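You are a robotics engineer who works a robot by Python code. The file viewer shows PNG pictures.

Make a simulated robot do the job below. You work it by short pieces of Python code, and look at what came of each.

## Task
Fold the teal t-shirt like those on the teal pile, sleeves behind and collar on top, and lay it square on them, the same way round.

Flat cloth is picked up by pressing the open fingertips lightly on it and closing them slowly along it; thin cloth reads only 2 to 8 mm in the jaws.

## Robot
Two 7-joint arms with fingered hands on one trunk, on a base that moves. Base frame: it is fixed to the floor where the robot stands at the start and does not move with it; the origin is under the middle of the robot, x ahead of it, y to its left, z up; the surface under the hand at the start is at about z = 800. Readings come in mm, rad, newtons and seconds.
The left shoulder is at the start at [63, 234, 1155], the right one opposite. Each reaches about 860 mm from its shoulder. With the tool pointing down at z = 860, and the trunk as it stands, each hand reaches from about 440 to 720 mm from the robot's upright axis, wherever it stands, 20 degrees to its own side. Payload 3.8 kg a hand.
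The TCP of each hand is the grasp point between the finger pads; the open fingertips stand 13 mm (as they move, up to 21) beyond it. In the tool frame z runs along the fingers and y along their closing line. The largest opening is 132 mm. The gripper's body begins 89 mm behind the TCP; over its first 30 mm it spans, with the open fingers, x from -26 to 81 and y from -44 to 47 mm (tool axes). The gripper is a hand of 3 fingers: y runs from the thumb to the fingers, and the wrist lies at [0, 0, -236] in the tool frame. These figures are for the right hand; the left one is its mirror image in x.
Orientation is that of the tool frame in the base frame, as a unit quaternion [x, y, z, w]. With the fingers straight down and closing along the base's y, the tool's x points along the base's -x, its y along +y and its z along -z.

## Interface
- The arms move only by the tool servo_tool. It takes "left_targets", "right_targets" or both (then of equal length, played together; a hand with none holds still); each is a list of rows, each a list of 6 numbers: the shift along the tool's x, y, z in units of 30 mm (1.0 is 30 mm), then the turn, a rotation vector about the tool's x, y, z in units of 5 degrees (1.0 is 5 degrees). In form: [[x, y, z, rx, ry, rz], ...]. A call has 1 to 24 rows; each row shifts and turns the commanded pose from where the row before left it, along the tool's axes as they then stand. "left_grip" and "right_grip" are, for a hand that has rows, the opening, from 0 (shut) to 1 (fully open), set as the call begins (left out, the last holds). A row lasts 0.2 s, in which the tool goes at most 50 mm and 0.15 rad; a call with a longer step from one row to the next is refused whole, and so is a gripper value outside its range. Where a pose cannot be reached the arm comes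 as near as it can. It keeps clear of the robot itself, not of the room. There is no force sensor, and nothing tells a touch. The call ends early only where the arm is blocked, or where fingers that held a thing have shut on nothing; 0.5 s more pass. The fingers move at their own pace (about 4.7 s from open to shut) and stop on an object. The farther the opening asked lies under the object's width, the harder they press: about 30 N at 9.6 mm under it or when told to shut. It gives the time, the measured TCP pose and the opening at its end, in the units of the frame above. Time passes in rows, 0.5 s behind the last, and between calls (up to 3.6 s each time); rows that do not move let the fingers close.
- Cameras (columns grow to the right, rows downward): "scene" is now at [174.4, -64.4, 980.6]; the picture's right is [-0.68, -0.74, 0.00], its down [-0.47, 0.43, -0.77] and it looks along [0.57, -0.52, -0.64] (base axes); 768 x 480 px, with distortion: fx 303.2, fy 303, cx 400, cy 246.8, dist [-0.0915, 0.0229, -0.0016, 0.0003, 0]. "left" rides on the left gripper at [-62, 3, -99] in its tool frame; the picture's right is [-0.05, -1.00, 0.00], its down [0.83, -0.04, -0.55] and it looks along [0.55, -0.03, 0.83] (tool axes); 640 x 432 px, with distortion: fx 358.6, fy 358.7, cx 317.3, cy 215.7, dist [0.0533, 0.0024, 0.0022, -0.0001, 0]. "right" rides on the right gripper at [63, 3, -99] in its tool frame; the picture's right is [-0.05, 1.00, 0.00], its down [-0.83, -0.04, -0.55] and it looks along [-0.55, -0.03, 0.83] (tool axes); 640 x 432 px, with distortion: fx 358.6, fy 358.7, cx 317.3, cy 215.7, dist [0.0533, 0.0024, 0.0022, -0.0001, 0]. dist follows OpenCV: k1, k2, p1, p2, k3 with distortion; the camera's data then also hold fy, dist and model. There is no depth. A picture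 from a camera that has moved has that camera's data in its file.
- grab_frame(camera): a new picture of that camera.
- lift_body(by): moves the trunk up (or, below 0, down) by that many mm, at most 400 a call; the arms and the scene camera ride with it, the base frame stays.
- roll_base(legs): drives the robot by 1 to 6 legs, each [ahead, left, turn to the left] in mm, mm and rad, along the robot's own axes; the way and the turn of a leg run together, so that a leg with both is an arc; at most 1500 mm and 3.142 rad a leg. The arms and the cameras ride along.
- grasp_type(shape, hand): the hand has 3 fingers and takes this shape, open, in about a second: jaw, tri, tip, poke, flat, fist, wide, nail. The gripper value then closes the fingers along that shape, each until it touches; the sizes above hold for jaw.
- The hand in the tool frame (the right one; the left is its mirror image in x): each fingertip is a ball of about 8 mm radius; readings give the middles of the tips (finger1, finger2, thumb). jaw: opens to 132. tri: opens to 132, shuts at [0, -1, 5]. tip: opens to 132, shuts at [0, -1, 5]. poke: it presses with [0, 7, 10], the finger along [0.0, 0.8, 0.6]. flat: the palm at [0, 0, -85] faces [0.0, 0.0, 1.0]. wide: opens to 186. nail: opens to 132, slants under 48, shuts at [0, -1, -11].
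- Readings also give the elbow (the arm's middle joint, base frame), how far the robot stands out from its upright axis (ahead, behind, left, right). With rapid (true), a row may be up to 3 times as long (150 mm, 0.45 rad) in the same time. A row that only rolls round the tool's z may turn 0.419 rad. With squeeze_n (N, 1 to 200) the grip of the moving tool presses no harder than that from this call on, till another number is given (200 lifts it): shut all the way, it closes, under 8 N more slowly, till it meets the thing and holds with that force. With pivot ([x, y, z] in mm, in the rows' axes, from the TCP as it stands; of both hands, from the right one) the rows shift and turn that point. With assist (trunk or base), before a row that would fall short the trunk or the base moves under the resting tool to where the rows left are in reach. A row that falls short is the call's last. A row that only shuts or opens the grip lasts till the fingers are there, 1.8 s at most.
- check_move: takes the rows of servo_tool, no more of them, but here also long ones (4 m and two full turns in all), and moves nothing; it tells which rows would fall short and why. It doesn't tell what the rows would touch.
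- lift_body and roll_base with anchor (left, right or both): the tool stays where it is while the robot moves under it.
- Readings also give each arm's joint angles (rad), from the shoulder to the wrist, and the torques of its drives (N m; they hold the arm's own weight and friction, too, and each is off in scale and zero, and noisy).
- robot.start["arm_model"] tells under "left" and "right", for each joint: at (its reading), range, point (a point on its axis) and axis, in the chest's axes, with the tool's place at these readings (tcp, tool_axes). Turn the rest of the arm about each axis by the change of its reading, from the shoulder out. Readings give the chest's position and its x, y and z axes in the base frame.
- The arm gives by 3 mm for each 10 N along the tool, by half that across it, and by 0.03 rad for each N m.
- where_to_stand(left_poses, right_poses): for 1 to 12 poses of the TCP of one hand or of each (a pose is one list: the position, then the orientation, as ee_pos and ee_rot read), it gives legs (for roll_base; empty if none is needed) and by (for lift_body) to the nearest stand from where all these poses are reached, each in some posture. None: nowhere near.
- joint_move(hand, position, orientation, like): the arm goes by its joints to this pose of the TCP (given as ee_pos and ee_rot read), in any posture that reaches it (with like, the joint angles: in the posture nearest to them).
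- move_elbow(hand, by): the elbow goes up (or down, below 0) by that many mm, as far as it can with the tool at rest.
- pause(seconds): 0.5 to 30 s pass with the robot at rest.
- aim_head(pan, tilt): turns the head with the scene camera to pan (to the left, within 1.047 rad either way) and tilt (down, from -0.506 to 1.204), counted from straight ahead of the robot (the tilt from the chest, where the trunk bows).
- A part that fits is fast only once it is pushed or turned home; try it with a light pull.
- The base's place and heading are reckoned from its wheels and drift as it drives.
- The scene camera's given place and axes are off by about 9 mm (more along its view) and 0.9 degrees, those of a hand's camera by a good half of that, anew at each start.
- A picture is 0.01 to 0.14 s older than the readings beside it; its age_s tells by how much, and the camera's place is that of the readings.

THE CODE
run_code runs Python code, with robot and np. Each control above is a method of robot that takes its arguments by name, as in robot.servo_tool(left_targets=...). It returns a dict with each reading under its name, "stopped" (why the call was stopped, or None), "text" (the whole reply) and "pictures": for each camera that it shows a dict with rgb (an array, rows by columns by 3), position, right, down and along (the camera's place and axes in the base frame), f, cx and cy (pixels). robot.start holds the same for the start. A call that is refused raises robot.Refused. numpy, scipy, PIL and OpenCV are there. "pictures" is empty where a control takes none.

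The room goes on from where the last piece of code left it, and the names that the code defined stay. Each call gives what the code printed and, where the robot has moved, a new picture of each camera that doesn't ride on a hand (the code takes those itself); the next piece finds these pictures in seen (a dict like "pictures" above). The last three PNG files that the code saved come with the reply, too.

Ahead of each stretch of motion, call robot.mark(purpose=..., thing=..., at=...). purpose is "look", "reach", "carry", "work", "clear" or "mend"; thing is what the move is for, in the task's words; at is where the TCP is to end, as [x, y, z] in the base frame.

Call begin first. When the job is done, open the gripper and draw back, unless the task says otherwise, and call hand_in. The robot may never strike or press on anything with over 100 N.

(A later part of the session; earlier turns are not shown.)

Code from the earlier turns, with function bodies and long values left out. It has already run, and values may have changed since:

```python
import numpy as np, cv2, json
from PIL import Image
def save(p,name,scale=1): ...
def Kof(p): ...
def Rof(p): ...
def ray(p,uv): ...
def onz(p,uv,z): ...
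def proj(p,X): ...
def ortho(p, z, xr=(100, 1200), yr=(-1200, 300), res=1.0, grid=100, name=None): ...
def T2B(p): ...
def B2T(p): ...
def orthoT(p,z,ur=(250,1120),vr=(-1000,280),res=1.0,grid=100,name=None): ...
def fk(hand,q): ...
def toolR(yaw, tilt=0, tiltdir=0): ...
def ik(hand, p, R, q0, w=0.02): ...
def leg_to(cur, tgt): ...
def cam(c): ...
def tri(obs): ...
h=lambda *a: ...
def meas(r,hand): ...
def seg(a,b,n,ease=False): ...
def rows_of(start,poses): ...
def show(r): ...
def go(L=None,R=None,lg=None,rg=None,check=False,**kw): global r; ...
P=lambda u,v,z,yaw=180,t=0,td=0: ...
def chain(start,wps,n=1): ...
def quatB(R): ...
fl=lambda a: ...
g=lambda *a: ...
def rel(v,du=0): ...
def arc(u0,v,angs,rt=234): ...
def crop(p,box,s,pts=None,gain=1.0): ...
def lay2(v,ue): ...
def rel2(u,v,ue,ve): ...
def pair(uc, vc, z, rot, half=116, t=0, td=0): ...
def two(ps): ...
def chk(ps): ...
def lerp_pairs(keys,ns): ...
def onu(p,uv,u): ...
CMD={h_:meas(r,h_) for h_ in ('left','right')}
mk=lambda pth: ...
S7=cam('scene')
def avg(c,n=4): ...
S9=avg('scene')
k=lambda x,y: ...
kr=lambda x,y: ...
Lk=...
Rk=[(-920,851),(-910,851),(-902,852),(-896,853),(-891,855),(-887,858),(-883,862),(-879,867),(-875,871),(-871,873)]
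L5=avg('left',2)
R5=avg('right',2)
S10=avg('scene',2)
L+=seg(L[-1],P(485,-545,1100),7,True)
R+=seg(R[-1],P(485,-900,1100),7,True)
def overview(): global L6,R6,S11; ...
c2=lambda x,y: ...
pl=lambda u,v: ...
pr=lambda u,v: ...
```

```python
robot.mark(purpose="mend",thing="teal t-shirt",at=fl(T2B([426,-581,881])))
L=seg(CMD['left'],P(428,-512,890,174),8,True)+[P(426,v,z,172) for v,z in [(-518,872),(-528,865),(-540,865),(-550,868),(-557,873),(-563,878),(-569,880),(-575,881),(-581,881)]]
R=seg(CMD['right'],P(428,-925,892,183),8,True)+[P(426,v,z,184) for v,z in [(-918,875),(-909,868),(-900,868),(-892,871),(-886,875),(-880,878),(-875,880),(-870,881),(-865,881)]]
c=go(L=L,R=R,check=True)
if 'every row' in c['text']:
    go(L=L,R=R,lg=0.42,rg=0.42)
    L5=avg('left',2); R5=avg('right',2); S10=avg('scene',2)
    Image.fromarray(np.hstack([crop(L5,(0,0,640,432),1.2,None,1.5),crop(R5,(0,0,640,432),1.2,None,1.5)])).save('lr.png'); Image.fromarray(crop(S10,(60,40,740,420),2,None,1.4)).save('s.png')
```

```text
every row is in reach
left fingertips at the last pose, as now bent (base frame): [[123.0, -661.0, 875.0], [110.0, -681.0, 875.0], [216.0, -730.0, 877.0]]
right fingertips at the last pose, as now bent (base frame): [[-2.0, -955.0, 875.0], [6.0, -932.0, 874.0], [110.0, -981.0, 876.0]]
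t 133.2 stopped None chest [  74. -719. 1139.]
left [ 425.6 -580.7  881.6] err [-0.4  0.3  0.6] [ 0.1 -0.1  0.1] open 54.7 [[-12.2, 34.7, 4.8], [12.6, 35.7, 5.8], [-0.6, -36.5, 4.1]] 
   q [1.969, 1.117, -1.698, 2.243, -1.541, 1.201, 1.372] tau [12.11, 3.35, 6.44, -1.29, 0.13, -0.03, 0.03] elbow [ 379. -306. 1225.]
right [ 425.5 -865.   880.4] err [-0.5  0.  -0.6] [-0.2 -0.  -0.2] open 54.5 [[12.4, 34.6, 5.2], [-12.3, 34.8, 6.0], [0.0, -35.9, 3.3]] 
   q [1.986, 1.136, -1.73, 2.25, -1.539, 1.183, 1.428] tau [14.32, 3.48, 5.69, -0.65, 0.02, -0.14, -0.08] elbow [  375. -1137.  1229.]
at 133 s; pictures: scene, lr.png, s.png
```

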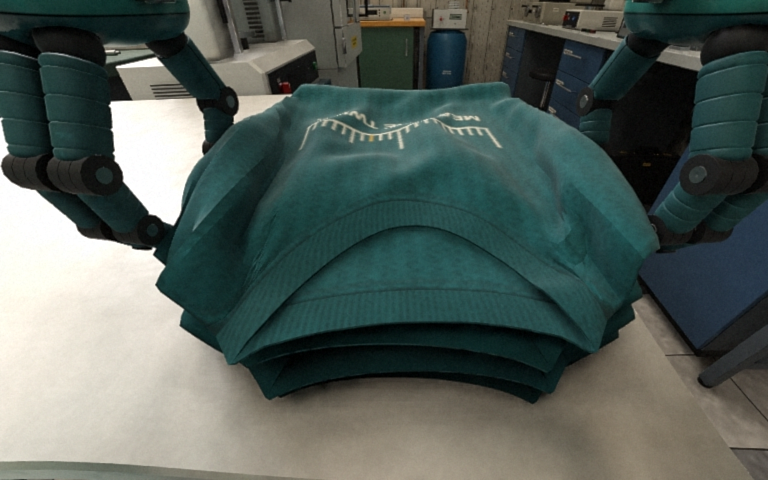

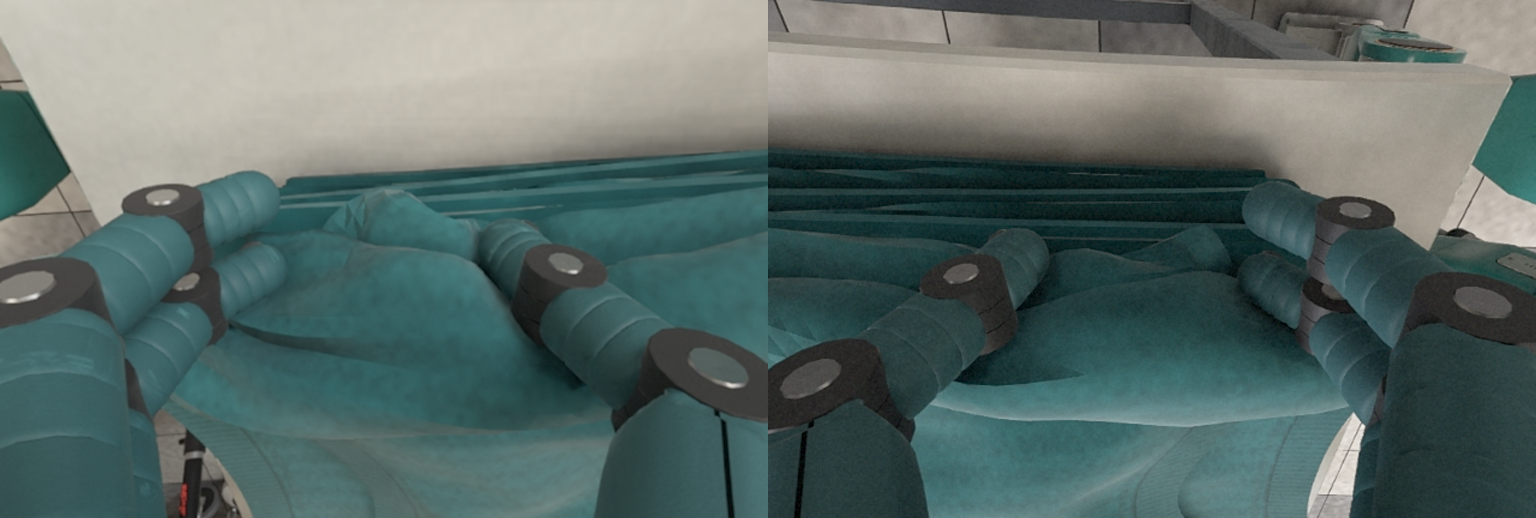

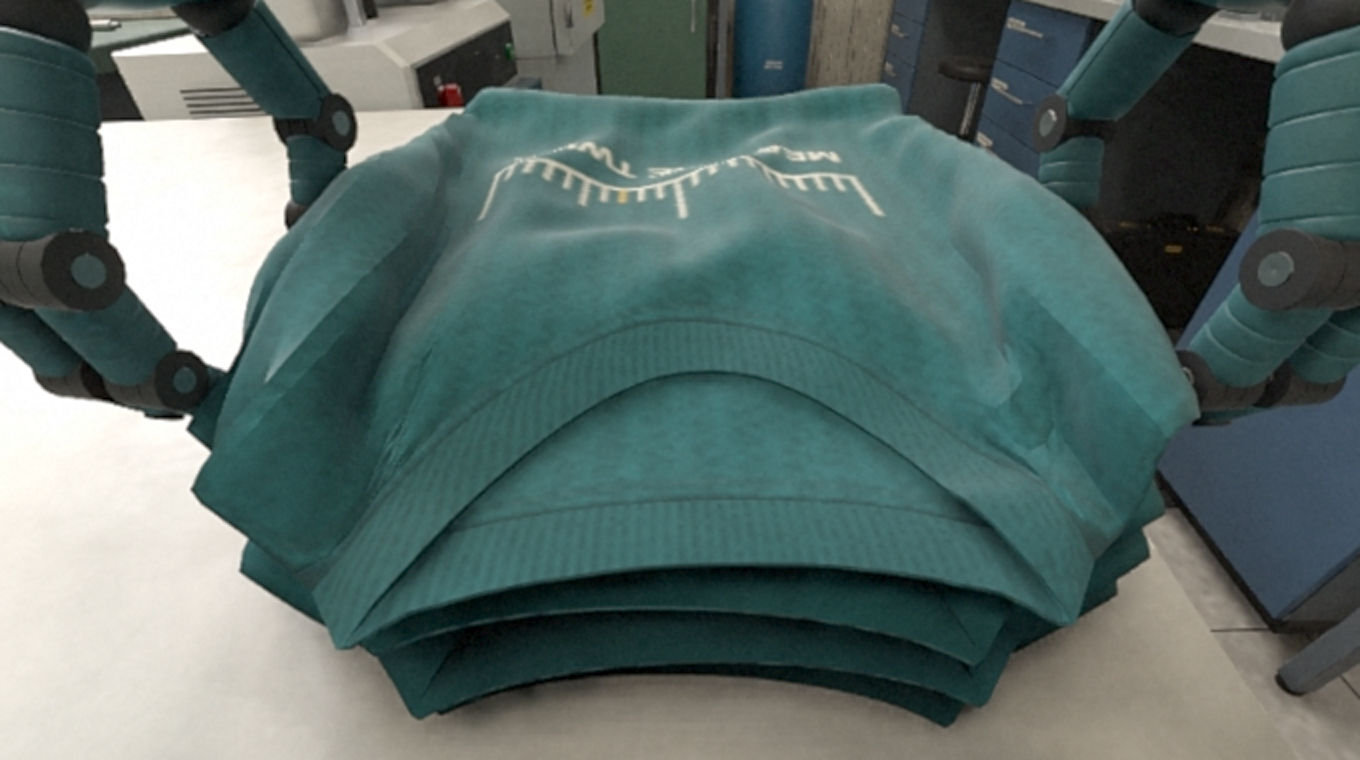

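```python
robot.mark(purpose="clear",thing="teal t-shirt",at=fl(T2B([490,-545,1110])))
L=[P(426,v,z,y) for v,z,y in [(-577,881,172),(-569,882,172),(-558,884,172),(-544,888,173),(-530,897,174),(-520,915,175),(-517,942,176)]]
R=[P(426,v,z,y) for v,z,y in [(-869,881,184),(-877,882,184),(-887,884,184),(-899,888,184),(-911,897,183),(-920,915,183),(-923,942,182)]]
go(L=L[:5],R=R[:5])
L=L[5:]+seg(L[-1],P(490,-545,1110),10,True); R=R[5:]+seg(R[-1],P(490,-900,1110),10,True)
go(L=L,R=R,lg=1,rg=1)
overview()
Image.fromarray(np.hstack([crop(L6,(60,0,600,380),1.4,None,1.5),crop(R6,(40,0,580,380),1.4,None,1.5)])).save('lr.png')
```

```text
t 134.7 stopped None chest [  74. -719. 1139.]
left [ 425.2 -529.6  897. ] err [-0.8  0.4  0. ] [-0.2 -0.1 -0.1] open 54.7 [[-12.2, 34.7, 4.8], [12.6, 35.7, 5.8], [-0.6, -36.5, 4.1]] 
   q [1.962, 1.307, -1.691, 2.295, -1.51, 1.222, 1.258] tau [11.28, 2.09, 6.32, -2.07, 0.26, 0.25, 0.11] elbow [ 339. -260. 1233.]
right [ 425.5 -911.6  896. ] err [-0.5 -0.6 -1. ] [ 0.   0.  -0.1] open 54.5 [[12.4, 34.6, 5.2], [-12.3, 34.8, 6.0], [0.0, -35.9, 3.3]] 
   q [1.984, 1.311, -1.724, 2.292, -1.506, 1.208, 1.302] tau [13.1, 3.33, 5.52, -0.54, 0.17, 0.06, 0.01] elbow [  337. -1178.  1237.]
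t 137.6 stopped None chest [  74. -719. 1139.]
left [ 489.7 -544.6 1109.8] err [-0.3  0.4 -0.2] [-0.1 -0.1  0.1] open 131.4 [[-12.3, 74.0, 5.6], [12.2, 74.1, 4.8], [0.6, -75.8, 5.2]] 
   q [2.334, 1.255, -1.536, 1.852, -1.051, 1.628, 1.082] tau [11.6, 1.35, 6.66, -3.6, 0.16, 0.1, 0.08] elbow [ 328. -295. 1314.]
right [ 489.3 -899.9 1109.6] err [-0.7  0.1 -0.4] [ 0.3 -0.   0.1] open 131.2 [[11.1, 73.0, 5.2], [-11.4, 72.3, 5.1], [-0.3, -75.8, 5.6]] 
   q [2.34, 1.271, -1.55, 1.855, -1.045, 1.625, 1.065] tau [13.6, 1.03, 5.62, -2.54, -0.04, -0.05, 0.01] elbow [  324. -1148.  1314.]
at 138 s; pictures: scene, o_lr.png, s.png, lr.png
```

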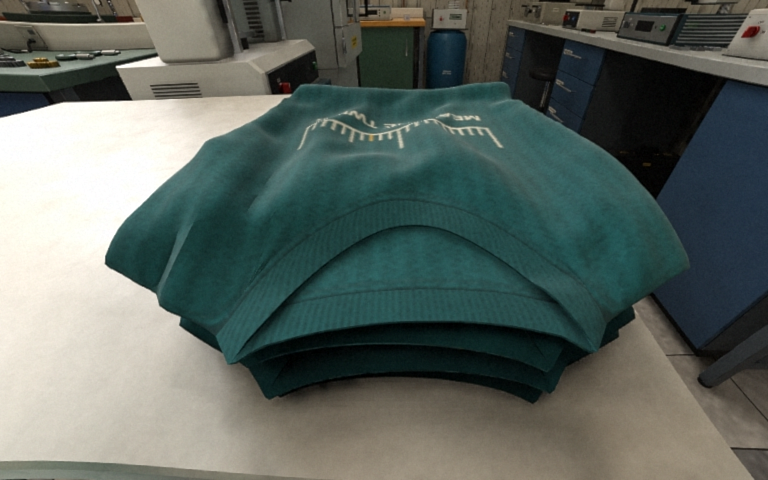

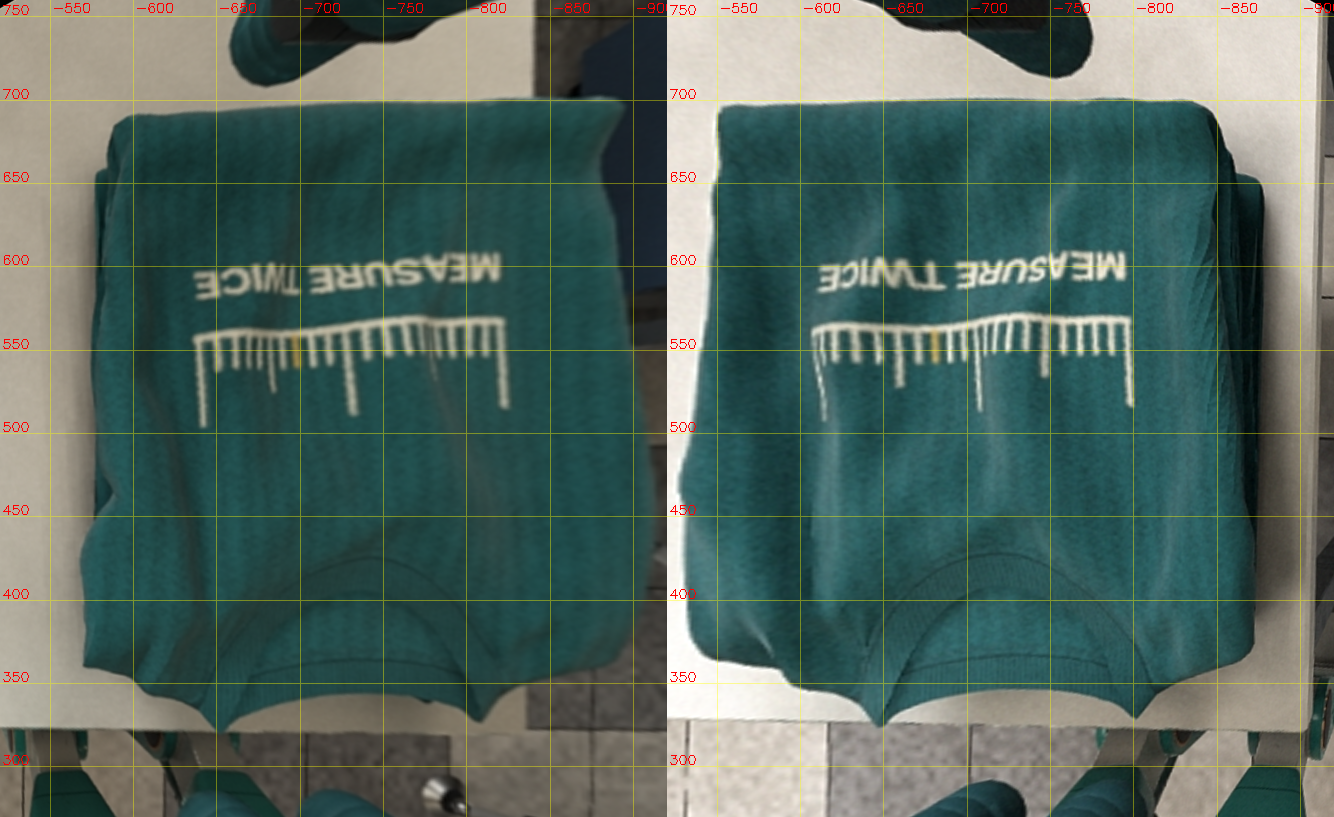

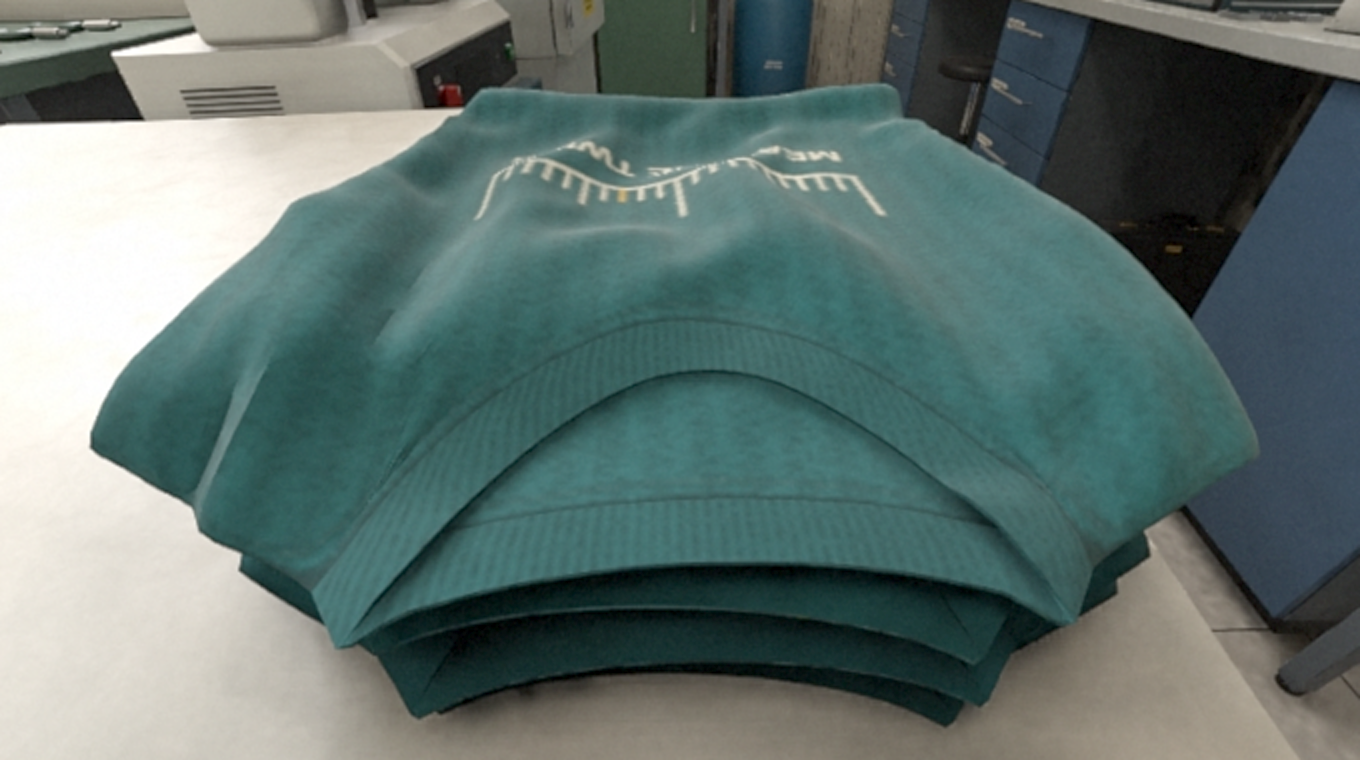

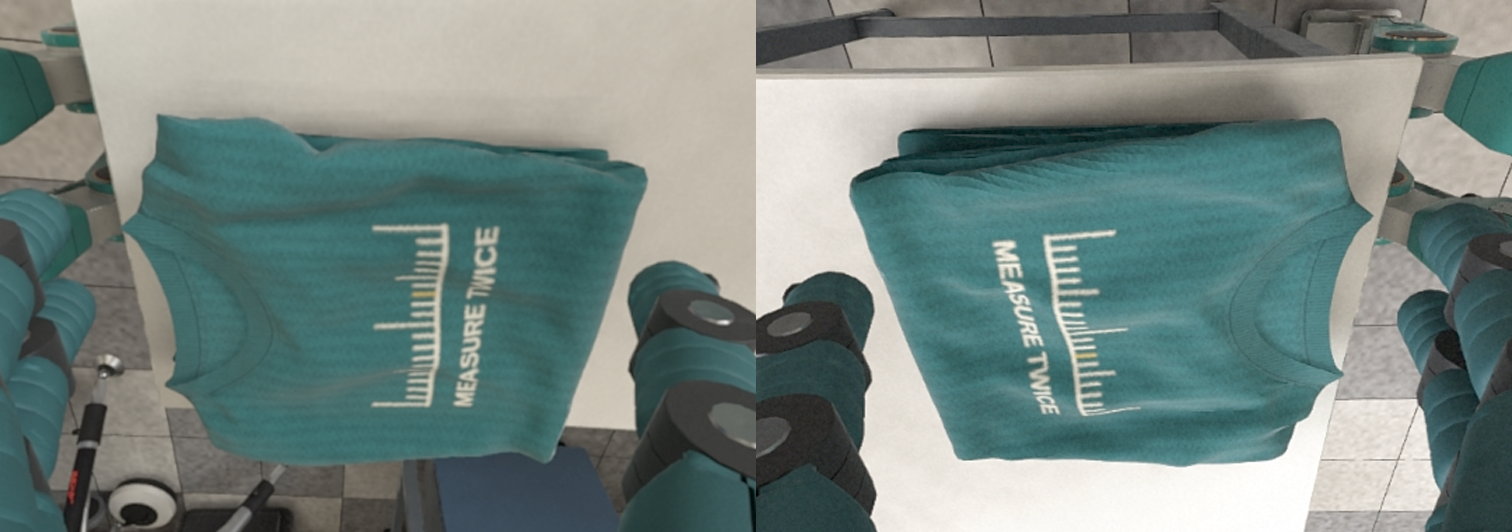

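```python
print('L corner',tri([(L6,pl(361,-571)),(S11,c2(92,443))]))
print('R corner',tri([(R6,pr(370,-872)),(S11,c2(1256,452))]))
print('L edge peak',tri([(R6,pr(465,-527)),(S11,c2(292,203))]))
print('collar L',tri([(L6,pl(321,-652)),(R6,pr(324,-648))]),'R',tri([(L6,pl(327,-808)),(R6,pr(329,-802))]))
print('far L',tri([(L6,pl(690,-592)),(R6,pr(695,-553))]),'R',tri([(L6,pl(699,-893)),(R6,pr(698,-843))]))
```

```text
L corner (array([ 362.9, -567.3,  879.5]), [np.float64(2.6), np.float64(4.8)])
R corner (array([ 368.4, -874.2,  872. ]), [np.float64(3.6), np.float64(6.4)])
L edge peak (array([ 467.6, -574.3,  903.7]), [np.float64(2.0), np.float64(3.8)])
collar L (array([ 324. , -650.2,  873. ]), [np.float64(1.5), np.float64(1.2)]) R (array([ 329.9, -803.7,  874.1]), [np.float64(0.8), np.float64(1.0)])
far L (array([ 677.4, -584.3,  894.9]), [np.float64(2.5), np.float64(1.7)]) R (array([ 678.6, -854.2,  901.8]), [np.float64(0.3), np.float64(0.5)])
at 138 s; pictures: none, as the robot has not moved
```

Request:
hand_in()

```text
Handed in.
```

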